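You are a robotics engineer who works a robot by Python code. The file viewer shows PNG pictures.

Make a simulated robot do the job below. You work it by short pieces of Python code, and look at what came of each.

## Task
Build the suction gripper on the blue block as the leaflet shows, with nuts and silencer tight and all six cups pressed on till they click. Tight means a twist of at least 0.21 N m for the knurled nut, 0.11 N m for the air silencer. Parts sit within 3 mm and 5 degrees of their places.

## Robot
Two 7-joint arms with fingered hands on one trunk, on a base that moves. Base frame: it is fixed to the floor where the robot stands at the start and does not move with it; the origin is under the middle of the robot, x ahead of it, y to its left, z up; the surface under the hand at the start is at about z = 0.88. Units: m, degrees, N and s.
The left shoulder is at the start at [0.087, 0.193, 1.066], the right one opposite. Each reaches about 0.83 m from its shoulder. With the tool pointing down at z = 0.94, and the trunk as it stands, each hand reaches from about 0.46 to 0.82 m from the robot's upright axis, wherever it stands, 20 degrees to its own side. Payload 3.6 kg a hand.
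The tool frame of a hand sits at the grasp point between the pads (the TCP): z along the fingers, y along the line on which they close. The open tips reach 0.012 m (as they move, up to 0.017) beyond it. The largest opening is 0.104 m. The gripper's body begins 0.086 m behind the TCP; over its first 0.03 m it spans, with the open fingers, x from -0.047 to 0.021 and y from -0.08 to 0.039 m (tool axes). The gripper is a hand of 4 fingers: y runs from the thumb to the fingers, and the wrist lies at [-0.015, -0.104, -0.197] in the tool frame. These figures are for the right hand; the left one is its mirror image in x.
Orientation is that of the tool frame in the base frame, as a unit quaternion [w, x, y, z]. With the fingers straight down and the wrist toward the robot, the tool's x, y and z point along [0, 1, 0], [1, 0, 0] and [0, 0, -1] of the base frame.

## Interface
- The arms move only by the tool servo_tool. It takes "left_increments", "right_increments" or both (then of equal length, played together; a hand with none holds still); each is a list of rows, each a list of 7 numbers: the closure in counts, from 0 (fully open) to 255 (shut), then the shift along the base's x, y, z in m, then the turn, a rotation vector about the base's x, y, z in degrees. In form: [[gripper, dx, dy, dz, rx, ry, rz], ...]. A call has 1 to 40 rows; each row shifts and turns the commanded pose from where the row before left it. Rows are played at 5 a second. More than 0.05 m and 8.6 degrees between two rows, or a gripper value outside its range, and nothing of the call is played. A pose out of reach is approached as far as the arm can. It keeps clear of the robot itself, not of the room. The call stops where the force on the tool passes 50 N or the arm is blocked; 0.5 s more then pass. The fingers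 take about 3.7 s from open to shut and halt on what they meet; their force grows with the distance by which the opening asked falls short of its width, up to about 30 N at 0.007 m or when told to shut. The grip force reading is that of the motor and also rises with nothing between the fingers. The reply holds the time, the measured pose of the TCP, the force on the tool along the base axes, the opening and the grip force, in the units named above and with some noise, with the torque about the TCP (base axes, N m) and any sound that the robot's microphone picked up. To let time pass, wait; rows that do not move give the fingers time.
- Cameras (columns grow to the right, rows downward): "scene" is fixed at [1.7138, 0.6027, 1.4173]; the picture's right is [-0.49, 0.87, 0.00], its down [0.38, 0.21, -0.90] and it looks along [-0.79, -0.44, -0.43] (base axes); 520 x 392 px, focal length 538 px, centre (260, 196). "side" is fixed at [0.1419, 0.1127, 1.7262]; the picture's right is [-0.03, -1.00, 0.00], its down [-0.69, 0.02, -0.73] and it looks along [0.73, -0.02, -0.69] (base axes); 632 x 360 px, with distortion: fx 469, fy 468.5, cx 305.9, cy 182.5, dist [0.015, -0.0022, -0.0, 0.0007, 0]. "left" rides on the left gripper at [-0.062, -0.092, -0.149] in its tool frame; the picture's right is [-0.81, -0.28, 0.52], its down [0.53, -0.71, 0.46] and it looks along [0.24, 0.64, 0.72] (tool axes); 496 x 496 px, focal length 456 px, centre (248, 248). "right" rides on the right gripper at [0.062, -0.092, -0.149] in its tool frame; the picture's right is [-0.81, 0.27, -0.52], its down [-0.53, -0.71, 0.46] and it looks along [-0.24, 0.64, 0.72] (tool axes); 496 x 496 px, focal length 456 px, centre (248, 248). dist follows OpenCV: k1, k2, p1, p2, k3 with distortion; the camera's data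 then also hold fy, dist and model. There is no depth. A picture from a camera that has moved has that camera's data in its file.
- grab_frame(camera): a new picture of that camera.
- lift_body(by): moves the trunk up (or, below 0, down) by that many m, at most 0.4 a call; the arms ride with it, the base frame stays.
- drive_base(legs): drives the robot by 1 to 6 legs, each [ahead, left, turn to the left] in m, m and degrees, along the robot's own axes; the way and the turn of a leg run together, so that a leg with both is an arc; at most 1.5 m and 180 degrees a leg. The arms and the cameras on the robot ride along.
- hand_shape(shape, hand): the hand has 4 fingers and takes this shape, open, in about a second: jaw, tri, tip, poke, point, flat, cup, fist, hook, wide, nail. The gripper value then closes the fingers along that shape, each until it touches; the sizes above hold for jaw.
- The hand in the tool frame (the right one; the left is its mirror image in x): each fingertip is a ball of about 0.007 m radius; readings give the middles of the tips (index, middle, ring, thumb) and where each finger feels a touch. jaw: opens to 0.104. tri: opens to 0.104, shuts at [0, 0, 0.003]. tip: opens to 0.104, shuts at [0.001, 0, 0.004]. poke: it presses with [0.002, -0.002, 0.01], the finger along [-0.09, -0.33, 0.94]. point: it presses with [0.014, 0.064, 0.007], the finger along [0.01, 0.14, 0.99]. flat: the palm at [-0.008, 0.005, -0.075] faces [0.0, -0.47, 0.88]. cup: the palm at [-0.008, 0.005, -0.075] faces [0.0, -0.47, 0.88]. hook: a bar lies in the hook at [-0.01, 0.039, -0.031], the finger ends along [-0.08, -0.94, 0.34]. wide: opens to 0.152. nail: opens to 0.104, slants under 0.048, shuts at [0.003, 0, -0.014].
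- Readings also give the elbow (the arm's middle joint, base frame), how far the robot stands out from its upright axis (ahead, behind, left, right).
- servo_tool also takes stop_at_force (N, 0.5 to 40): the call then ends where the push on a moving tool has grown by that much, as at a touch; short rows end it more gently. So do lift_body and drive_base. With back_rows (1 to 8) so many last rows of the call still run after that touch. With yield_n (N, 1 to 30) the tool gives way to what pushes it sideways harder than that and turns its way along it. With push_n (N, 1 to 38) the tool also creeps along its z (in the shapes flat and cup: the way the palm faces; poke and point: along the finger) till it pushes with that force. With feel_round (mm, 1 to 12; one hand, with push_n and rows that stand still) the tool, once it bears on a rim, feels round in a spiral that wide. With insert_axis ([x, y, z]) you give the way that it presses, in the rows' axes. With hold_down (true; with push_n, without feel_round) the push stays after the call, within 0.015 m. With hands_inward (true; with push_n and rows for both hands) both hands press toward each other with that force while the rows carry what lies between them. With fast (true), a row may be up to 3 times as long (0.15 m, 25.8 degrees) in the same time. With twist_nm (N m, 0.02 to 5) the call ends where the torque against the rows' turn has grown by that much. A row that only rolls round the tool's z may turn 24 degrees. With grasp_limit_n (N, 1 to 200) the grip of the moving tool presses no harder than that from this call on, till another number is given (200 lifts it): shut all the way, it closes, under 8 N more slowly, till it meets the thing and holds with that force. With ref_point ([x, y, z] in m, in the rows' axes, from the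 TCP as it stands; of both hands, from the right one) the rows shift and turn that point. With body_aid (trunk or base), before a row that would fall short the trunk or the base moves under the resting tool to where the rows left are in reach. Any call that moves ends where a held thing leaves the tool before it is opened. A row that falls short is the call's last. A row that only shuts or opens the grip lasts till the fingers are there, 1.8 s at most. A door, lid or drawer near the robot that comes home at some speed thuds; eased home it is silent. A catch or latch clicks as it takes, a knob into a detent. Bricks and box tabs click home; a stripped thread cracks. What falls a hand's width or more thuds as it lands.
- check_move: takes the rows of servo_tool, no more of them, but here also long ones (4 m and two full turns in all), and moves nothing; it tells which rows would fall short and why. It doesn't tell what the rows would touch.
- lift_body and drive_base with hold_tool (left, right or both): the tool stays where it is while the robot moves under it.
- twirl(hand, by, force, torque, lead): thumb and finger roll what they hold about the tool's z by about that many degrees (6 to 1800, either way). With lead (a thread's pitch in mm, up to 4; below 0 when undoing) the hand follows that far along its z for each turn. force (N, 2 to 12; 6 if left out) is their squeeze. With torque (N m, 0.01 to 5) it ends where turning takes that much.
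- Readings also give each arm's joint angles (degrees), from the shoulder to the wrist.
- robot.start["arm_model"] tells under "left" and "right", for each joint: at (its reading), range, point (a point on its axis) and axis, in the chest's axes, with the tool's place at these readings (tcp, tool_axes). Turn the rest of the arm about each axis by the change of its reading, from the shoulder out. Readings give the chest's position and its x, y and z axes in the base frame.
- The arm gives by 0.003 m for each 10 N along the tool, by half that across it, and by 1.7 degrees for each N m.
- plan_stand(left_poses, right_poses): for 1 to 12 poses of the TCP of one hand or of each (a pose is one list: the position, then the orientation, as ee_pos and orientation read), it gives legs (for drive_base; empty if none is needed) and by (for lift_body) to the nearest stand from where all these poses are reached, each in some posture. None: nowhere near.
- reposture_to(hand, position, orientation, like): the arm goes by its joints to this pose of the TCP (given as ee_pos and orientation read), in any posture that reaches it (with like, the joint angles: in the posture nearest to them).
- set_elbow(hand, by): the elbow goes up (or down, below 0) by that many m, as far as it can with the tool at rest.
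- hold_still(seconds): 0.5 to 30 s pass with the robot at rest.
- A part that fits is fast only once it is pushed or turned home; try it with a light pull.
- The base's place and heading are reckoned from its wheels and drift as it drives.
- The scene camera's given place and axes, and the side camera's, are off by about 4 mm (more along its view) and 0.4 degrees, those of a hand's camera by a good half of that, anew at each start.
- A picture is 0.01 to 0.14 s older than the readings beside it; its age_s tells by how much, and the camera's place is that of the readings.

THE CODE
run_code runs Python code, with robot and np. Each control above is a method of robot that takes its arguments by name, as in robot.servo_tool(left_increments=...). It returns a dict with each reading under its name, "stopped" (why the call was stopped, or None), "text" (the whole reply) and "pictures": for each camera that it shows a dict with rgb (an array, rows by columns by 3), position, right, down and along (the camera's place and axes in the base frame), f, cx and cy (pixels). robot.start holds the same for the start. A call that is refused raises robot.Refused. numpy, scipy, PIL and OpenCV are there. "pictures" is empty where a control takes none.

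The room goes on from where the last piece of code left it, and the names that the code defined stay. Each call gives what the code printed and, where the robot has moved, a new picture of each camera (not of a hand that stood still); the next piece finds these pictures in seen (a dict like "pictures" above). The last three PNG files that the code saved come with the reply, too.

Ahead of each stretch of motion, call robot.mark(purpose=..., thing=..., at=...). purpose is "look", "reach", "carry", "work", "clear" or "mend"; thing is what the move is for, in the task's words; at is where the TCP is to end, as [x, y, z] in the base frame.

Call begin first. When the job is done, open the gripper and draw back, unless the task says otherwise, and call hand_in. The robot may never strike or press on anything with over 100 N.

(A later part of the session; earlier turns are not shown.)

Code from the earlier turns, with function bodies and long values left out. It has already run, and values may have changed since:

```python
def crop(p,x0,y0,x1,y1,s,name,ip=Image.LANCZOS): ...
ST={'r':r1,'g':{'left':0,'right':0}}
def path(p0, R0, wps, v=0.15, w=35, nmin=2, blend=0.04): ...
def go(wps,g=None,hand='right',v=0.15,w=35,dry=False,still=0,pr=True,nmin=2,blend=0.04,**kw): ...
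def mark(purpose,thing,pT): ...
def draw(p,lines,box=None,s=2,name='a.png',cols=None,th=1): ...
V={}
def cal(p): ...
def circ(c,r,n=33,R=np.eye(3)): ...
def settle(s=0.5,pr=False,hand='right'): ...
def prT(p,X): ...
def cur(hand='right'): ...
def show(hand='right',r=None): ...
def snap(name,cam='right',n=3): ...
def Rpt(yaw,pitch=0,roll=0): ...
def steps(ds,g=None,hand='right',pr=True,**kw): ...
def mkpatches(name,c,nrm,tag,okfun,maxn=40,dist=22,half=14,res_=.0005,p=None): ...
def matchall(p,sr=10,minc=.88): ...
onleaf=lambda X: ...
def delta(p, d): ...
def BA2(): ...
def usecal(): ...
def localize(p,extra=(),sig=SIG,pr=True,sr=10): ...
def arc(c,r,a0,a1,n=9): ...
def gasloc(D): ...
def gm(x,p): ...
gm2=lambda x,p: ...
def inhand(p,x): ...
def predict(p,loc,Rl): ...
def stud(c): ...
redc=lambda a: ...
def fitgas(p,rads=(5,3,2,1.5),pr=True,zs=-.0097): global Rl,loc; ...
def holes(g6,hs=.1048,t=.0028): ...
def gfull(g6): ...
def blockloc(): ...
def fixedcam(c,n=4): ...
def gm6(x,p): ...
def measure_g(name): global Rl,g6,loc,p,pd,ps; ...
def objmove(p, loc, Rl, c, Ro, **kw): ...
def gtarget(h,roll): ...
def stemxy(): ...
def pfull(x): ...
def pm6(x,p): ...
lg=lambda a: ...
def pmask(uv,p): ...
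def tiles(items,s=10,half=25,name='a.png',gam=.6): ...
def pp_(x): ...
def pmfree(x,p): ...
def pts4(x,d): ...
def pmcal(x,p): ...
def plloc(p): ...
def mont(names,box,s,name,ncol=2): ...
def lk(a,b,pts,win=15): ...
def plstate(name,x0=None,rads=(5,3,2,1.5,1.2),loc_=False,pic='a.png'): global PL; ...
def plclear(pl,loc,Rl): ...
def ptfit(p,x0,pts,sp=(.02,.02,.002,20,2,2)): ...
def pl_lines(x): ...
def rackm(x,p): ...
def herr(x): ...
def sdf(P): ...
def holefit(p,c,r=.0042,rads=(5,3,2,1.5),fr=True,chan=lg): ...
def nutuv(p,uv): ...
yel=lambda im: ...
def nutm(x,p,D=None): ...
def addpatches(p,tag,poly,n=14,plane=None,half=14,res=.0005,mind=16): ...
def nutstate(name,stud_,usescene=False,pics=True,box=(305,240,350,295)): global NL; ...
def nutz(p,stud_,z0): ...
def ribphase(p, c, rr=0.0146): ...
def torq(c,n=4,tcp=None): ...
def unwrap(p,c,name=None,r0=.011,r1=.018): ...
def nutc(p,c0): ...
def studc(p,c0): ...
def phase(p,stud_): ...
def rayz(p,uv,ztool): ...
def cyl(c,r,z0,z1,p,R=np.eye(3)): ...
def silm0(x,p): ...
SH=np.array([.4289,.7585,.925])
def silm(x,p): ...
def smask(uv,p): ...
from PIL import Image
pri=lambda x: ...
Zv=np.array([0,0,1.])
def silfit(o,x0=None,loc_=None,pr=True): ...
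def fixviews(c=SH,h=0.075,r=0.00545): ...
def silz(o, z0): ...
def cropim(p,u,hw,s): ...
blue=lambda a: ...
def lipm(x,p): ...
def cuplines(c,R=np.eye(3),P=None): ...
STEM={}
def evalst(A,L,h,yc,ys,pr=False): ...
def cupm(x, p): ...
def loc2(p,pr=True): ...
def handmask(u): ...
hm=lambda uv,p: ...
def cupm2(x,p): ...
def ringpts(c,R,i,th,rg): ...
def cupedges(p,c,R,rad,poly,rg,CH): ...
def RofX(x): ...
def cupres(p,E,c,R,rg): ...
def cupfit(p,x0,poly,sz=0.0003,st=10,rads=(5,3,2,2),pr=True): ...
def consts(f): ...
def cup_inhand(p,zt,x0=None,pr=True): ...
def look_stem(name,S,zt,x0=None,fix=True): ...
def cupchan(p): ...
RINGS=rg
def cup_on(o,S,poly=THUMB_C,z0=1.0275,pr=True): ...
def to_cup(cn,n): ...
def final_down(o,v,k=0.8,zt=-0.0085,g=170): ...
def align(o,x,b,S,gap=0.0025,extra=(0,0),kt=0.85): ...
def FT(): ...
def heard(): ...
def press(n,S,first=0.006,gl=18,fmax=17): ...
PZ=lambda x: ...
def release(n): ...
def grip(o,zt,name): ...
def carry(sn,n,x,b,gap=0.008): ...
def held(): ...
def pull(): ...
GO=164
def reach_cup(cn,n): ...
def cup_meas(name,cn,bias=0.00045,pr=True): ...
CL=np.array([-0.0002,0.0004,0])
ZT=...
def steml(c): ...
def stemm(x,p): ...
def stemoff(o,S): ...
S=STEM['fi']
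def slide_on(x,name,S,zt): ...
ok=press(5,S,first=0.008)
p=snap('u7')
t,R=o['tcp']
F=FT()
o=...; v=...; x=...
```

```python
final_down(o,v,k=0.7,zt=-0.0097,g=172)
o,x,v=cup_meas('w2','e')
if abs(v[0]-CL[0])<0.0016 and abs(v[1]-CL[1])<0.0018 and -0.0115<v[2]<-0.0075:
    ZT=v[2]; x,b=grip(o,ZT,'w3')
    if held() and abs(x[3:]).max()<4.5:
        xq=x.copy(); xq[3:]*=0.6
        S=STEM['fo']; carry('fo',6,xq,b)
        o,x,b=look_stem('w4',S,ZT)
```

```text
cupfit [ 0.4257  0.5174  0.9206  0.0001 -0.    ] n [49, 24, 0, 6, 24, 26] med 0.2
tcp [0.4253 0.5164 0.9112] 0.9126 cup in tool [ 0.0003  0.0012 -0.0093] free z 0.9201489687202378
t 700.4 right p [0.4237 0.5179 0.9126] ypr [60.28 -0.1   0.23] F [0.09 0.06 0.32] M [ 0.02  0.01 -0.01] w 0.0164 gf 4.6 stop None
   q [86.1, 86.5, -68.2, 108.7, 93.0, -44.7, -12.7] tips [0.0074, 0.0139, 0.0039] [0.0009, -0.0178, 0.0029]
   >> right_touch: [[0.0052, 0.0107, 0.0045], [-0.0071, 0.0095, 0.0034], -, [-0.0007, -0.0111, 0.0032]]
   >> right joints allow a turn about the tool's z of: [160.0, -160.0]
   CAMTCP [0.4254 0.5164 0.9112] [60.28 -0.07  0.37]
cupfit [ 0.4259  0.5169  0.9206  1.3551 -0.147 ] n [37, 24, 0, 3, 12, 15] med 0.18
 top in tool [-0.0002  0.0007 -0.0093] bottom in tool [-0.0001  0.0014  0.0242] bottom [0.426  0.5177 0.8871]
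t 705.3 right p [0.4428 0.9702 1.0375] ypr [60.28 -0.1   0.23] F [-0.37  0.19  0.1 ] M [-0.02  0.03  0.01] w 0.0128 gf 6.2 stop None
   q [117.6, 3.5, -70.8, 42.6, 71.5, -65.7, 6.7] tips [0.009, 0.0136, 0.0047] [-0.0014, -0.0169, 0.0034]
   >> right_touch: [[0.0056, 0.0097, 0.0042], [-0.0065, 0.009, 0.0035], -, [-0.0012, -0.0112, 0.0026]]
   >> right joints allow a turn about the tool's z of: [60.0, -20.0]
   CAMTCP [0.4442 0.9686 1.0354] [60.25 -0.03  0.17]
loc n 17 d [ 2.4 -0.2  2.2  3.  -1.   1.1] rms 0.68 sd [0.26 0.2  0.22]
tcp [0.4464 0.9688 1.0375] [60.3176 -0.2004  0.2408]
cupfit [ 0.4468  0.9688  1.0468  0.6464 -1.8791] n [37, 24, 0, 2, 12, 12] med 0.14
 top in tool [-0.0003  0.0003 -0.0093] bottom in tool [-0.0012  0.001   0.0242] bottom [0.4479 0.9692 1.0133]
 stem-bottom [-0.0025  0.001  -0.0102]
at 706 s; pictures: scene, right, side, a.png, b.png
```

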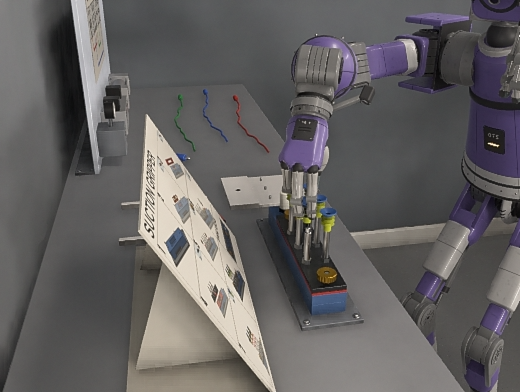

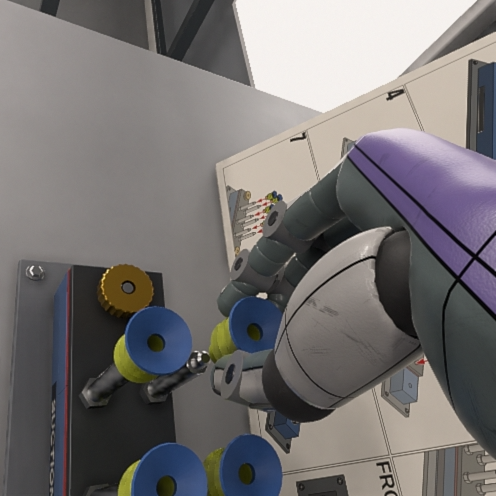

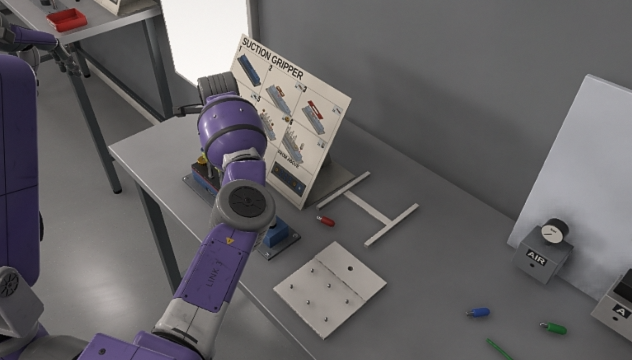

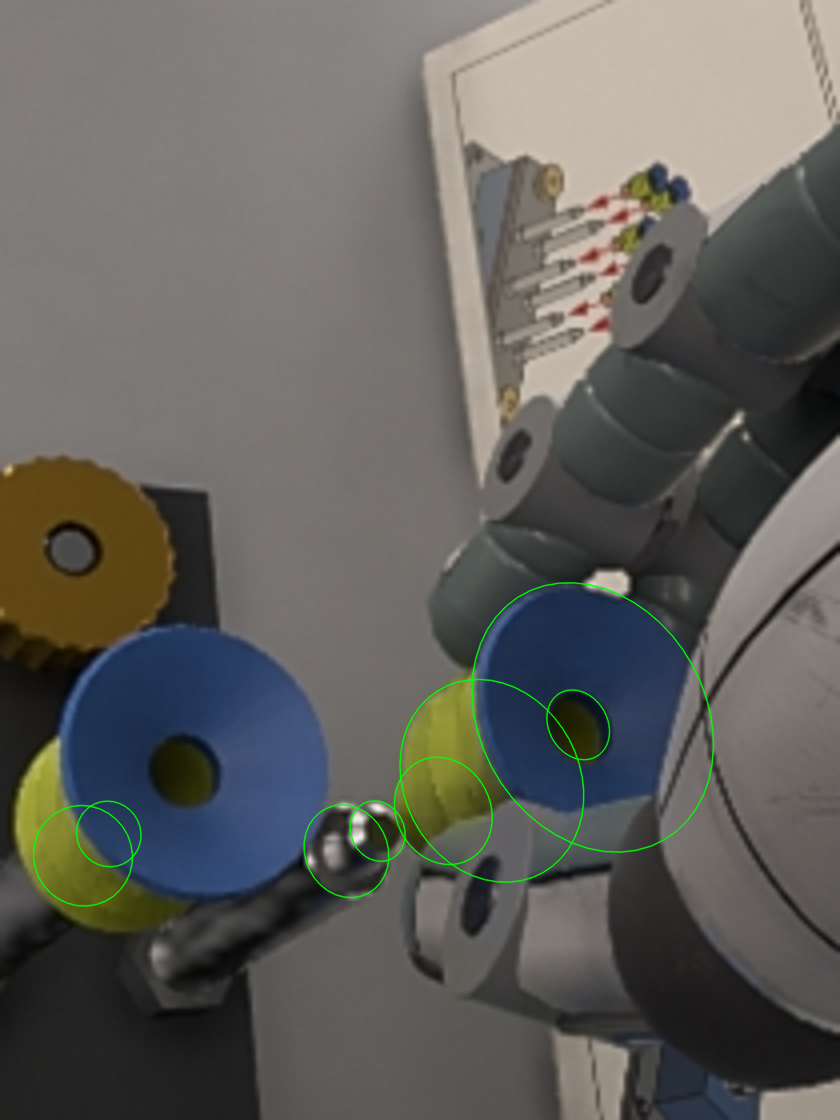

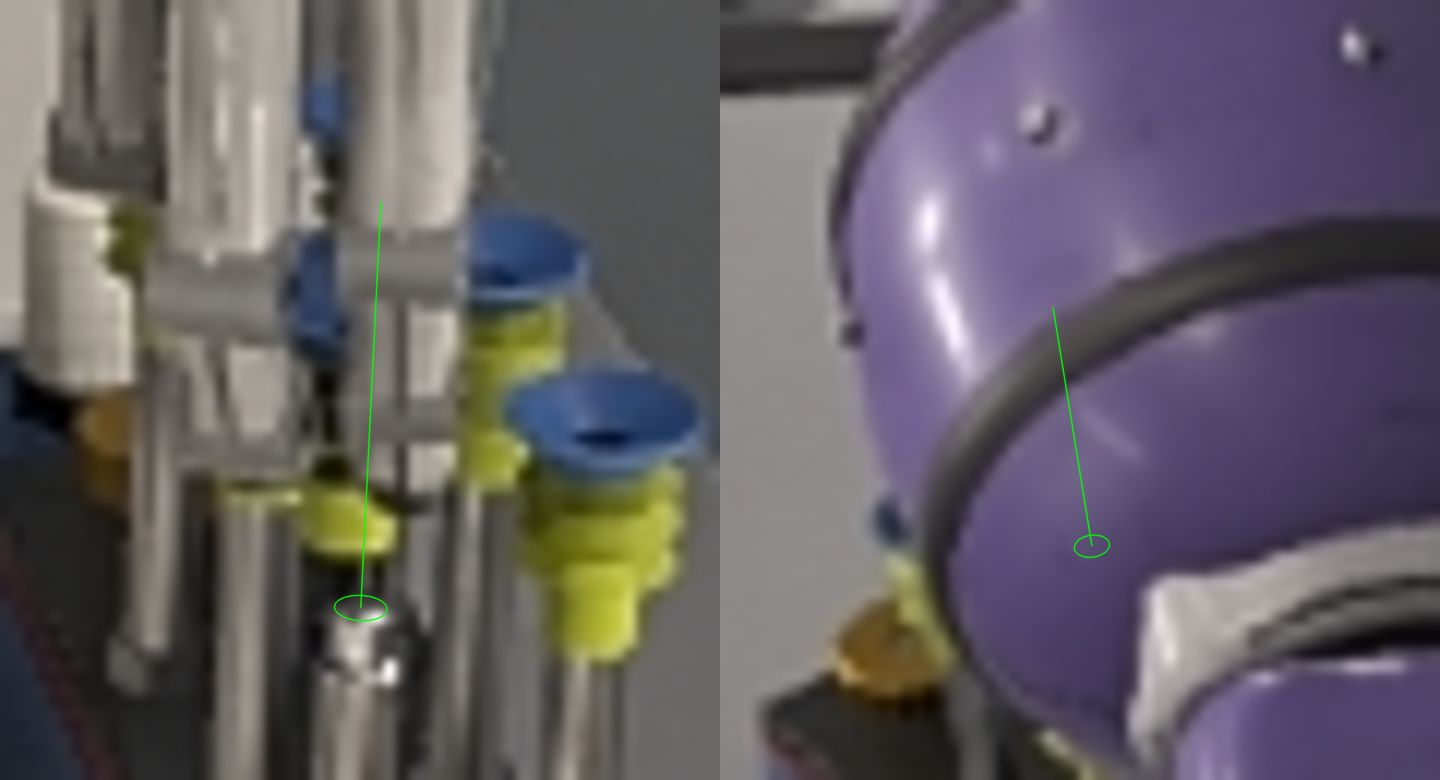

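```python
align(o,x,b,S,gap=0.003,extra=(0.0005,-0.0003))
o,x,b=look_stem('w5',S,ZT)
```

```text
move [-0.0012  0.0009 -0.0072] [-0.4644  1.7248 -0.    ]
loc n 13 d [ 2.9 -1.   0.7  2.6 -0.   2.3] rms 0.08 sd [0.24 0.19 0.21]
tcp [0.4451 0.9687 1.0294] [60.3814  0.9571  1.4333]
cupfit [ 0.4458  0.9697  1.0388 -1.7105  0.84  ] n [38, 24, 0, 3, 12, 13] med 0.23
 top in tool [ 0.0001  0.0011 -0.0094] bottom in tool [-0.0008  0.0005  0.0241] bottom [0.4453 0.9687 1.0053]
 stem-bottom [ 0.0001  0.0015 -0.0021]
at 707 s; pictures: scene, right, side, a.png, b.png
```

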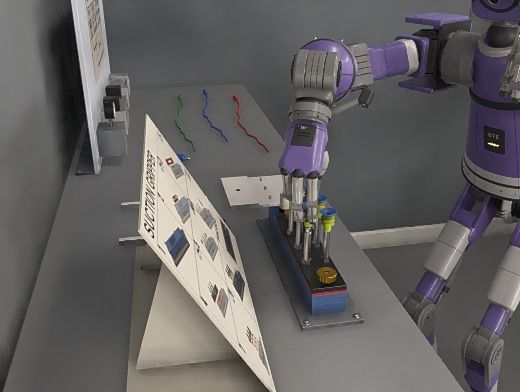

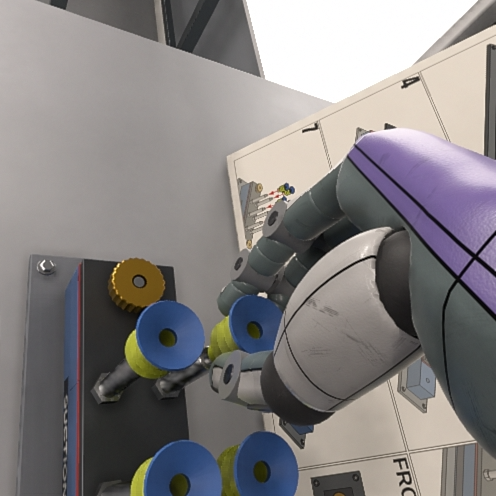

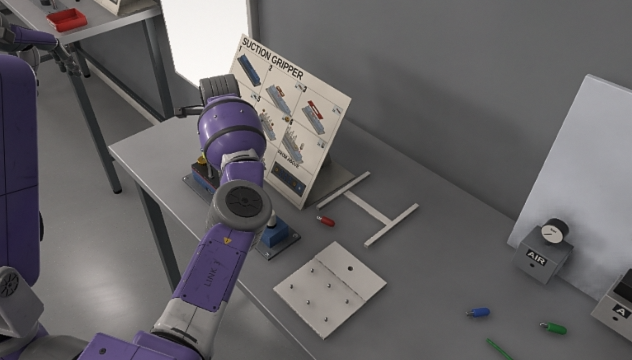

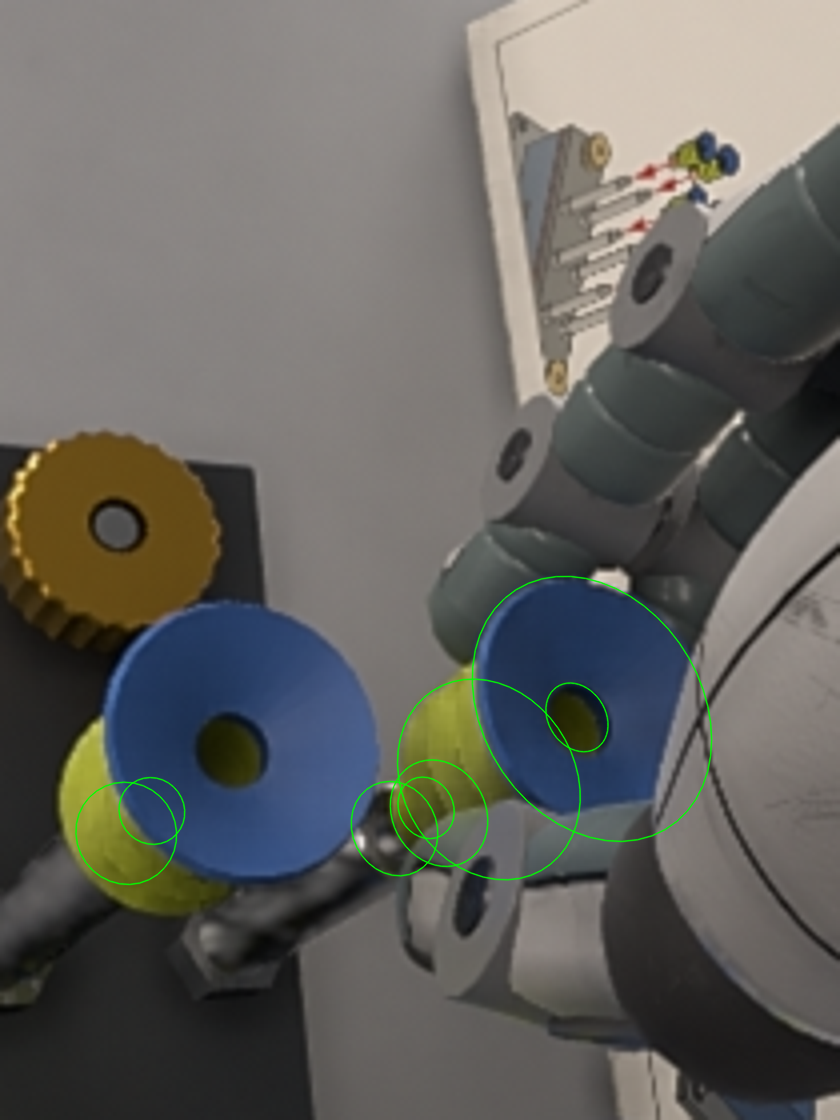

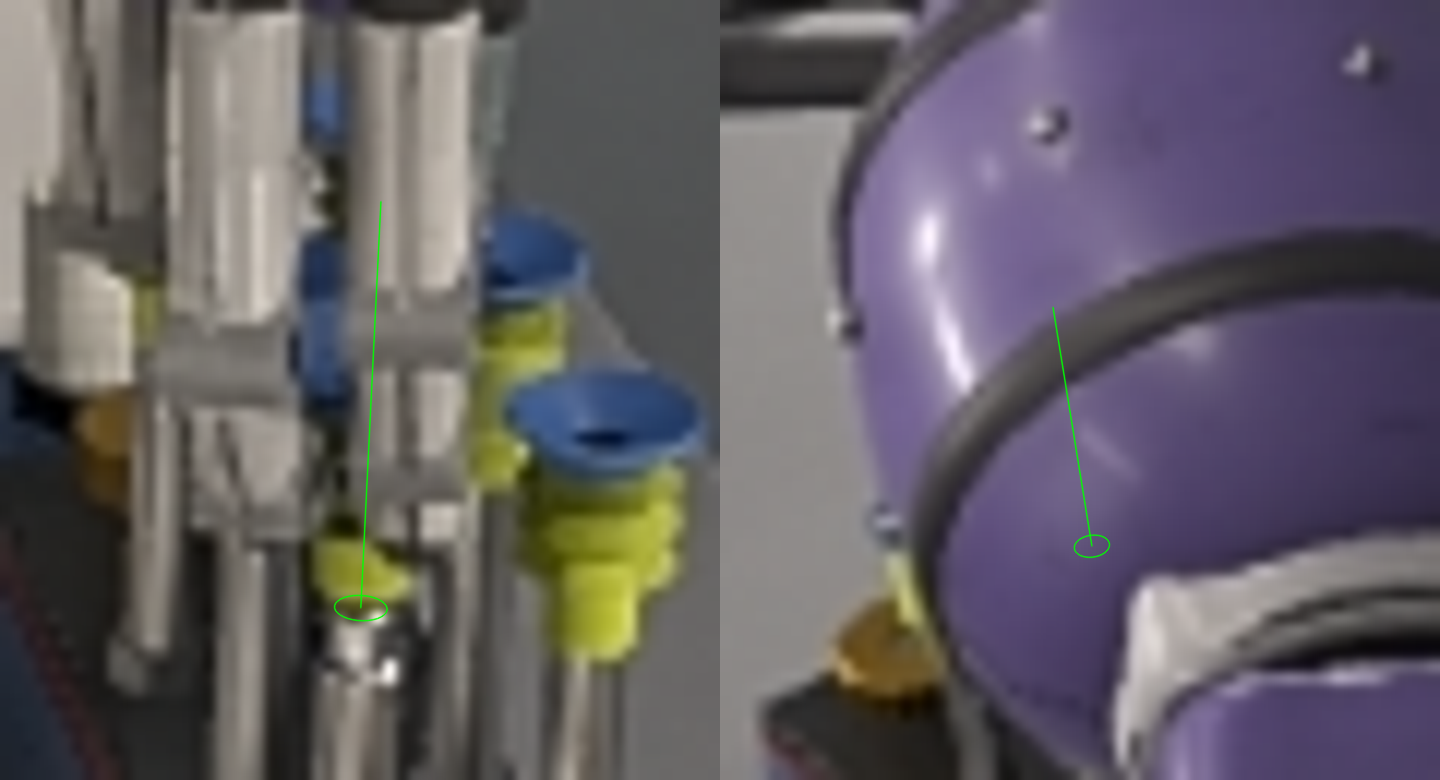

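```python
align(o,x,b,S,gap=0.0012,extra=(0.0001,-0.0003),kt=0.75)
o,x,b=look_stem('w6',S,ZT)
```

```text
move [-0.      0.0006 -0.001 ] [ 1.3579 -0.5175 -0.    ]
loc n 10 d [ 3.3 -1.4  0.8  2.  -1.1  1. ] rms 0.1 sd [0.38 0.3  0.33]
tcp [0.4447 0.9692 1.0292] [60.3211 -0.1346  1.7087]
cupfit [ 0.4454  0.9702  1.0385 -0.9127  0.666 ] n [38, 24, 0, 3, 12, 13] med 0.22
 top in tool [ 0.0001  0.0012 -0.0093] bottom in tool [-0.0008  0.0005  0.0242] bottom [0.445  0.9696 1.005 ]
 stem-bottom [ 0.0004  0.0005 -0.0019]
at 709 s; pictures: scene, side, a.png, b.png
```

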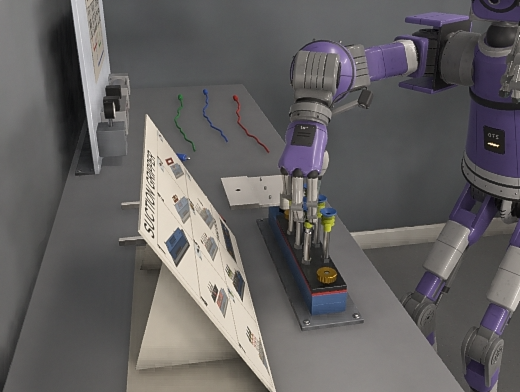

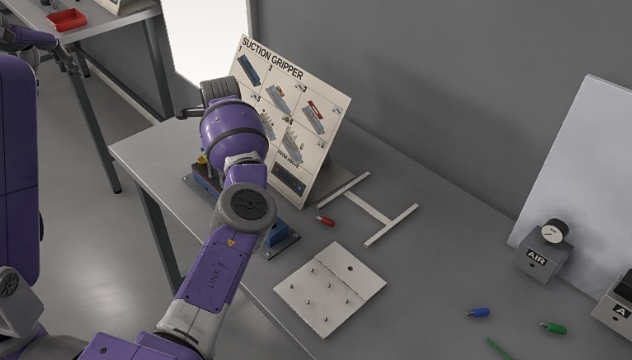

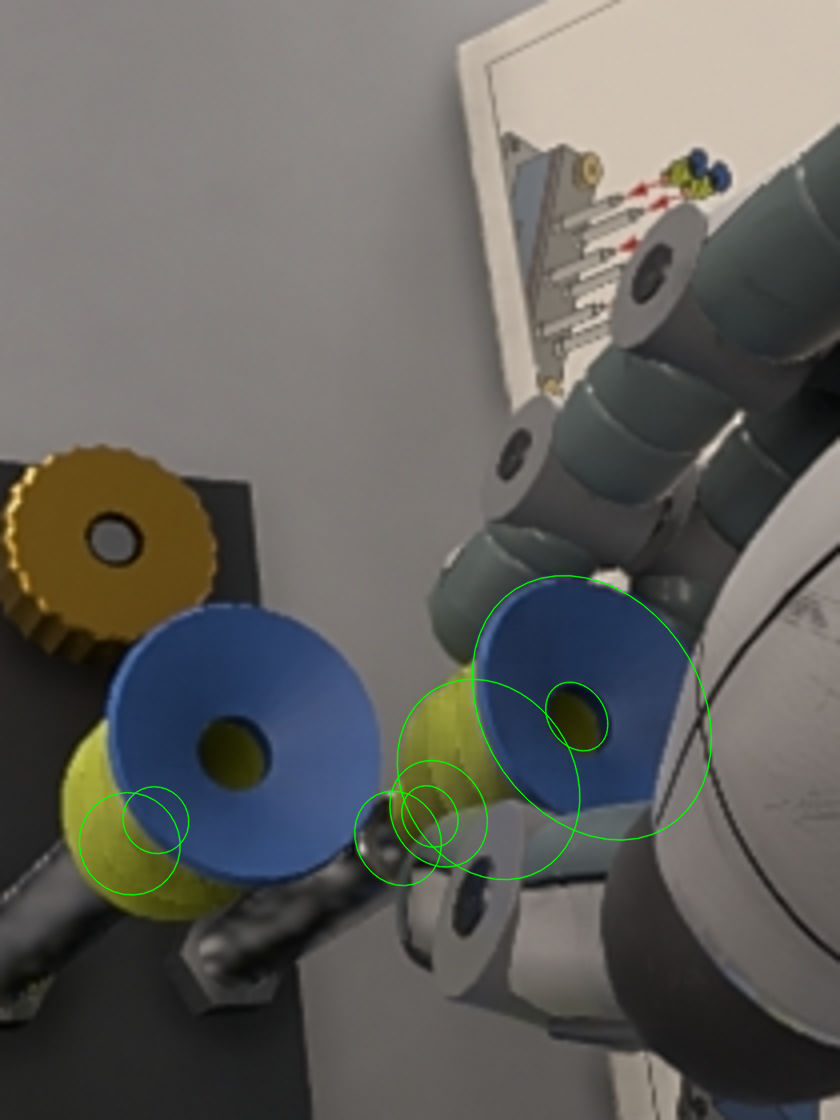

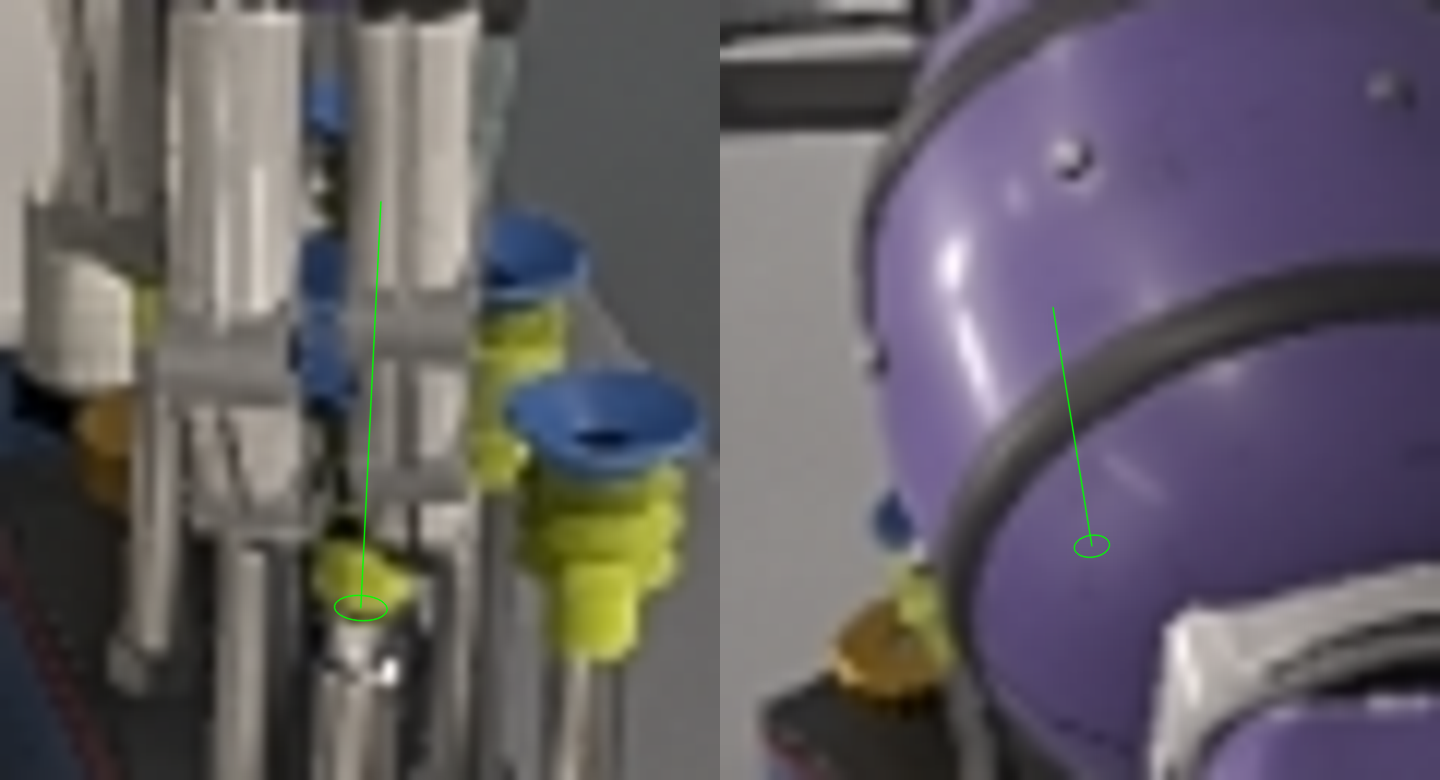

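```python
steps([[0.0003,0.0001,-0.0008]]+[[0,0,-0.0012]]*7,255,stop_at_force=4); st=ST['r']['stopped']
o,x,b=look_stem('w7',S,ZT)
good=(st is None and np.linalg.norm((S-b)[:2])<0.0012 and abs(x[3:]).max()<2.5 and x[2]<1.031)
print(good)
if good:
    ok=press(6,S,first=0.0092+(x[2]-1.0296)-max(0,FT()[2]-0.7)/1600)
    if ok: print('holds',pull())
    p=snap('w8'); o=loc2(p); t,R=o['tcp']; print(t); x=cup_on(o,S); print(R.T@(x[:3]-t)); show()
```

```text
t 710.7 right p [0.4421 0.9718 1.0184] ypr [60.28 -0.01  1.79] F [-0.16  0.27  0.8 ] M [ 0.01  0.02 -0.02] w 0.0144 gf 5.8 stop None
   q [115.5, 3.8, -70.3, 42.9, 71.4, -64.3, 6.7] tips [0.009, 0.0136, 0.0047] [-0.0001, -0.0173, 0.0034]
   >> right_touch: [[0.0062, 0.0088, 0.004], [-0.0071, 0.0087, 0.0045], -, [-0.0009, -0.0109, 0.0029]]
   >> right joints allow a turn about the tool's z of: [60.0, -20.0]
   CAMTCP [0.4439 0.9698 1.0194] [60.22 -0.18  1.61]
loc n 12 d [ 1.6 -0.4  0.6  1.5  1.2  2.2] rms 0.11 sd [0.25 0.21 0.25]
tcp [0.4456 0.9694 1.02  ] [60.3494 -0.2166  1.7123]
cupfit [ 0.4463  0.97    1.0294 -0.528   0.3264] n [38, 24, 0, 3, 5, 13] med 0.24
 top in tool [-0.0001  0.0009 -0.0093] bottom in tool [-0.0011  0.0004  0.0242] bottom [0.4461 0.9697 0.9959]
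 stem-bottom [-0.0007  0.0004  0.0073]
True
8.9 [ 2.  -0.9 11. ] snap [0.0002, -0.0148, 0.0033] None
pull 10.4 [-0.1 -1.6 -4.7] None None
holds True
loc n 12 d [ 2.7 -0.9  1.   1.6 -0.6  0.1] rms 0.15 sd [0.26 0.21 0.25]
[0.4452 0.9696 1.0193]
cup_on [0.4455 0.9701 1.0283 0.1644 0.0577] 73 0.12879332353160408
[ 0.0003  0.0006 -0.0091]
t 713.8 right p [0.4413 0.972  1.0186] ypr [60.28 -0.16  1.61] F [-0.16 -0.21 -4.52] M [-0.03 -0.03  0.02] w 0.013 gf 9.7 stop None
   q [115.4, 4.0, -70.0, 43.4, 70.9, -64.4, 7.0] tips [0.0093, 0.0137, 0.0033] [-0.0007, -0.0159, 0.0029]
   >> right_touch: [[0.0057, 0.0086, 0.0042], [-0.0056, 0.0089, 0.0045], -, [0.0007, -0.011, 0.0032]]
   >> right joints allow a turn about the tool's z of: [60.0, -20.0]
   CAMTCP [0.4425 0.9705 1.0182] [60.29 -0.12  1.67]
at 714 s; pictures: scene, right, side, a.png, b.png
```

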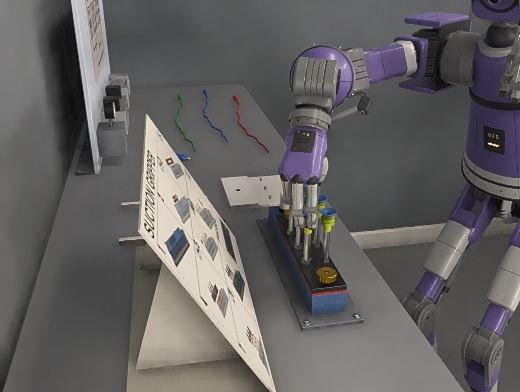

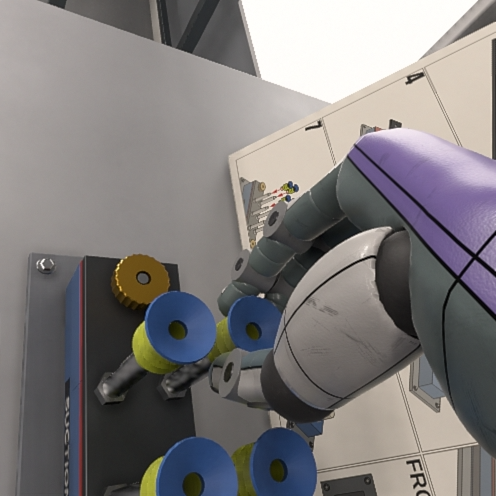

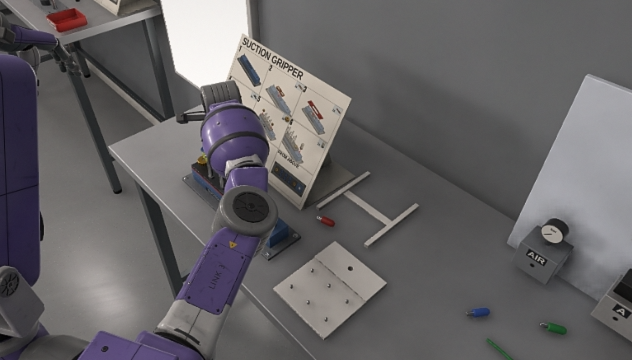

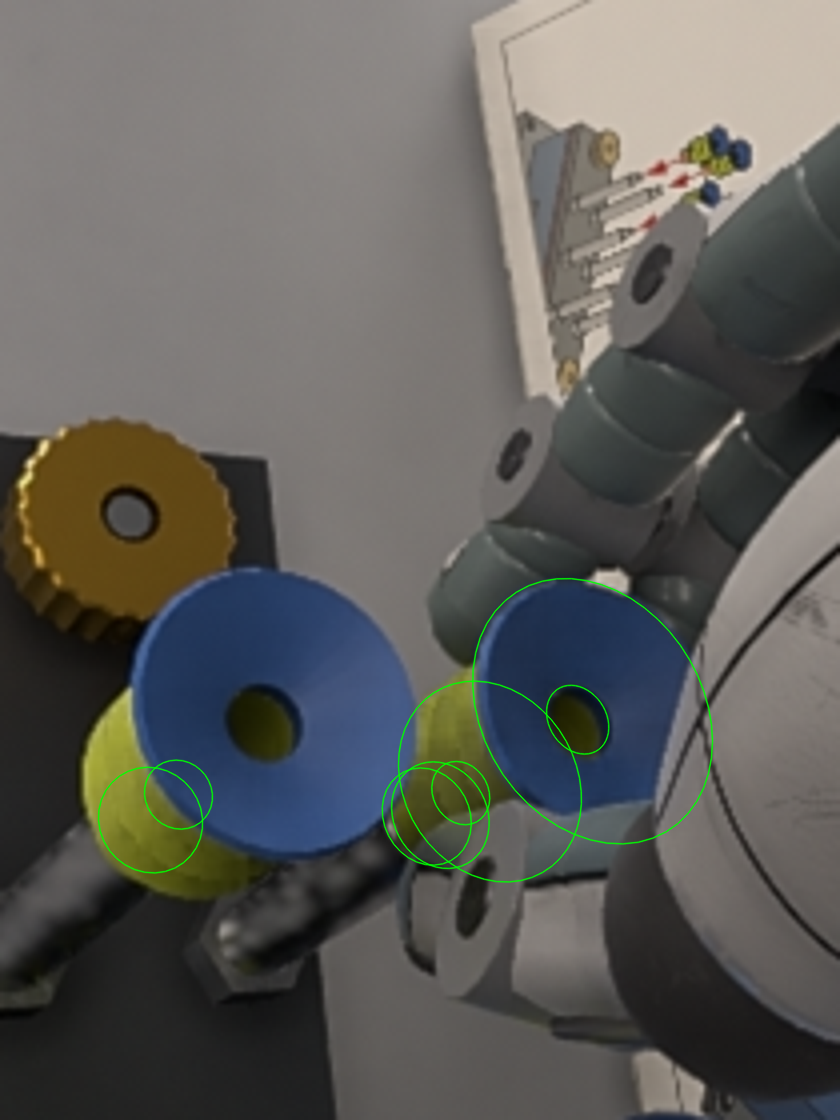

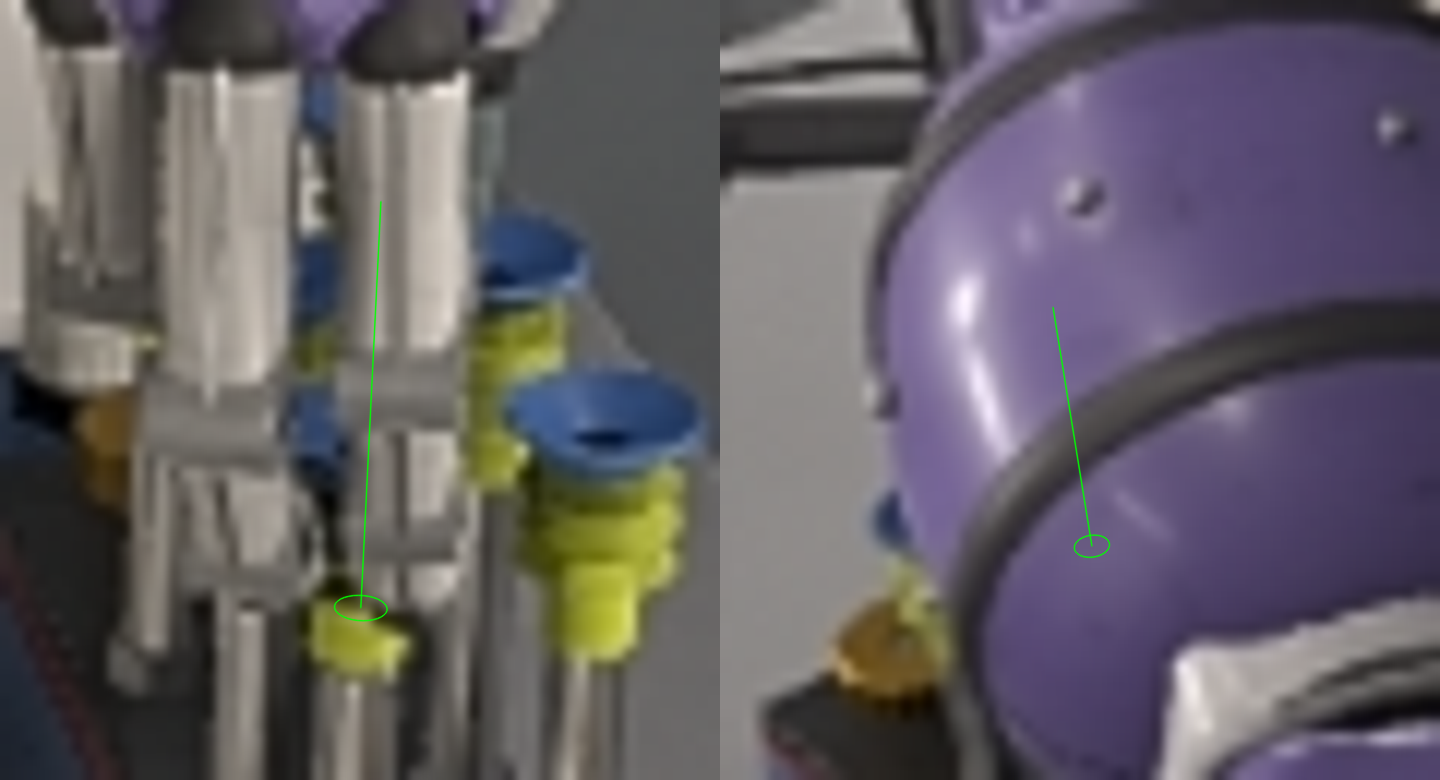

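```python
end=np.array([0.385,0.775,1.095])
mark('clear','suction gripper',end)
steps([[0,0,0]],GO)
F=FT()
if np.linalg.norm(F)<2.5 and not ST['r'].get('right_touch'):
    t,R=cur()
    wps=[(np.r_[t[:2],1.085],R),(end,Rpt(60))]
    pl=path(t,R,wps,0.12,35)
    gl=[GO if a[0][2]<1.062 else 0 for a in pl]
    go(wps,gl,v=0.12)
    settle(1.0,True)
p=snap('z1'); o=loc2(p)
L=[]
for sn,S_ in STEM.items():
    xx=cup_on(o,S_,None,pr=False); print(sn,xx); L+=cuplines(xx[:3],RofX(xx),[tuple(RINGS[0])])
draw(o,L,None,2,'a.png')
q=fixedcam('scene',8); crop(q,245,165,385,335,6,'b.png')
q2=fixedcam('side',8); Image.fromarray(q2['rgb'].clip(0,255).astype('uint8')).resize((1264,720),Image.LANCZOS).save('c.png')
```

```text
t 716.0 right p [0.4411 0.9722 1.0189] ypr [60.28 -0.32  1.6 ] F [-0.14 -0.25 -0.69] M [-0.    0.01 -0.04] w 0.0369 gf 0.2 stop None
   q [115.3, 4.1, -70.0, 43.5, 70.9, -64.3, 7.0] tips [0.0091, 0.0251, 0.004] [-0.0007, -0.0271, 0.0027]
   >> right joints allow a turn about the tool's z of: [60.0, -20.0]
   CAMTCP [0.4429 0.9701 1.0193] [60.31 -0.21  1.5 ]
t 719.2 right p [0.3818 0.7744 1.097 ] ypr [59.87 -0.19  0.31] F [ 0.69  0.33 -0.7 ] M [0.02 0.02 0.01] w 0.0985 gf 0.1 stop None
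   q [115.1, 42.5, -63.1, 101.5, 76.4, -81.4, 26.0] tips [0.0095, 0.0577, 0.0033] [0.0002, -0.0584, 0.0021]
   >> right joints allow a turn about the tool's z of: [150.0, -100.0]
   CAMTCP [0.3842 0.7735 1.0956] [59.85 -0.23  0.33]
t 720.2 right p [0.382  0.7748 1.0971] ypr [59.87 -0.12  0.4 ] F [0.19 0.03 0.01] M [ 0.   -0.03 -0.03] w 0.0985 gf 0.1 stop None
   q [115.2, 42.4, -63.1, 101.4, 76.4, -81.5, 25.9] tips [0.0095, 0.0577, 0.0033] [0.0002, -0.0584, 0.0021]
   CAMTCP [0.3844 0.7738 1.0957] [59.85 -0.18  0.34]
loc n 18 d [ 3.   0.3  1.   0.6 -1.3  2.2] rms 0.09 sd [0.48 0.18 0.51]
ni [0.4132 0.8707 1.0281 0.325  0.1335]
no [ 0.4449  0.8703  1.0285  0.628  -0.1411]
mi [ 0.413   0.9204  1.0286 -0.0301 -0.6836]
mo [ 0.4449  0.92    1.0286  0.3365 -0.7447]
fi [ 0.4133  0.9704  1.0285  0.2385 -0.544 ]
fo [ 0.4451  0.9701  1.0285  0.3165 -0.4619]
at 720 s; pictures: scene, right, side, a.png, b.png, c.png
```

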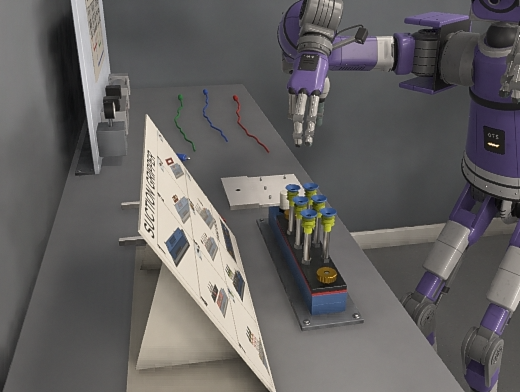

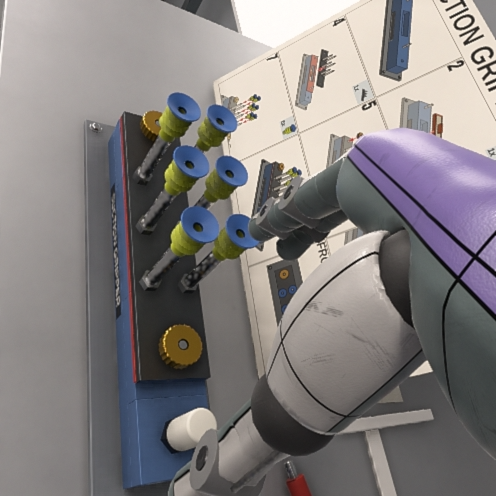

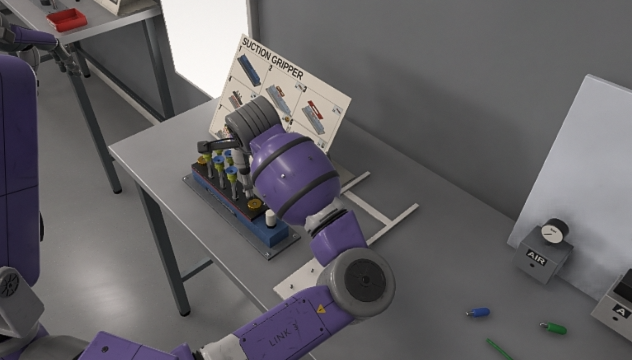

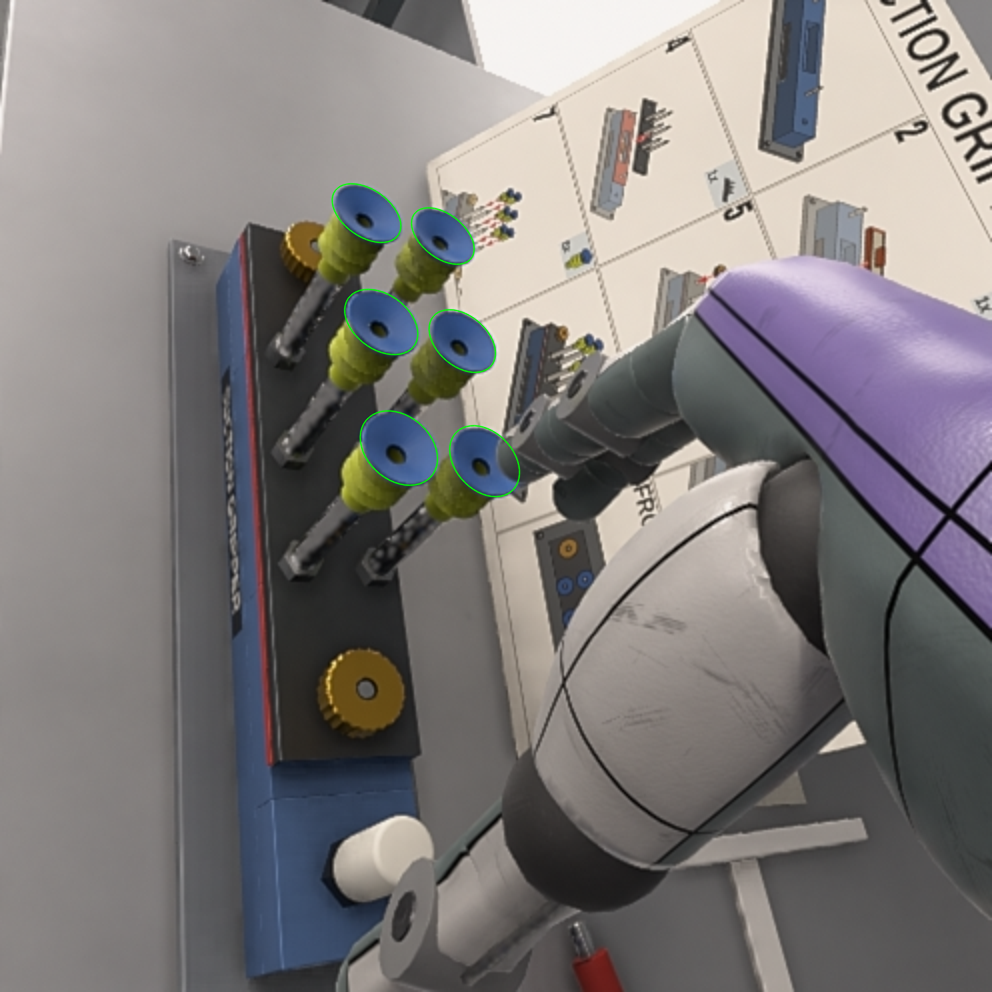

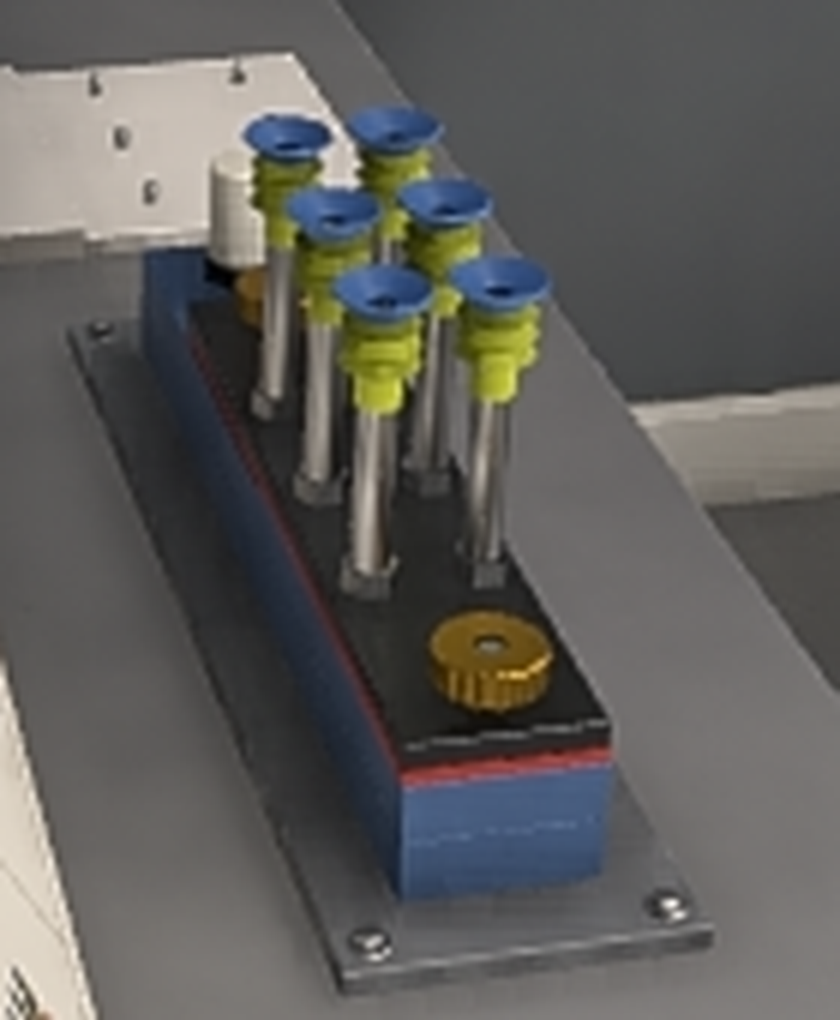

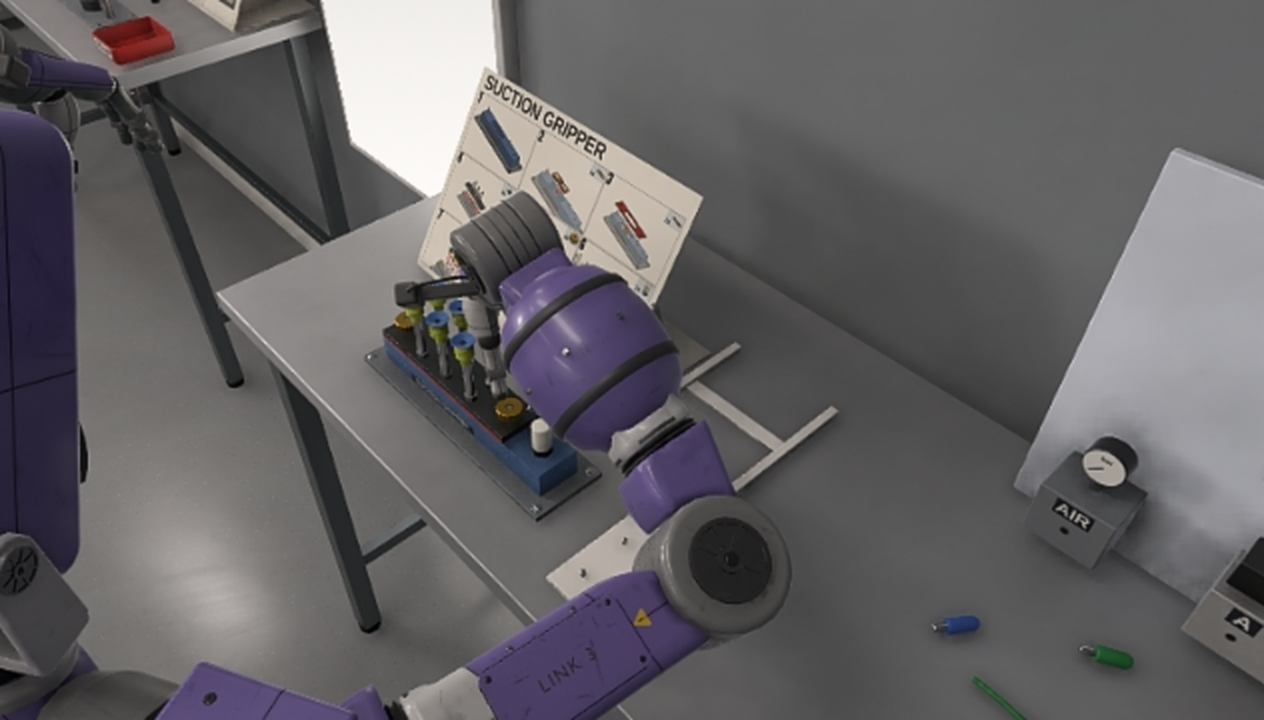

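```python
a=robot.start['pictures']; im=Image.new('RGB',(520+632,392*2))
im.paste(Image.fromarray(a['scene']['rgb']),(0,0)); im.paste(Image.fromarray(a['side']['rgb']),(520,0))
im.paste(Image.fromarray(q['rgb'].clip(0,255).astype('uint8')),(0,392)); im.paste(Image.fromarray(q2['rgb'].clip(0,255).astype('uint8')),(520,392))
im.resize((1728,1176),Image.LANCZOS).save('a.png')
od=loc2(cal(V['c2']),False); u=np.array(prT(od,SH+Zv*0.01)).ravel().astype(int)
od2=dict(od); od2['rgb']=255*(np.clip(od['rgb'],0,255)/255.)**0.6
draw(od2,[circ(SH,0.0127)],(u[0]-40,u[1]-40,u[0]+40,u[1]+40),10,'b.png')
print(silz(o,0.966))
```

```text
fit [ 0.4293  0.7585  0.9672  0.9709 -1.1951] n 71 med 0.13
[ 0.4293  0.7585  0.9672  0.9709 -1.1951]
at 720 s; pictures: a.png, b.png
```

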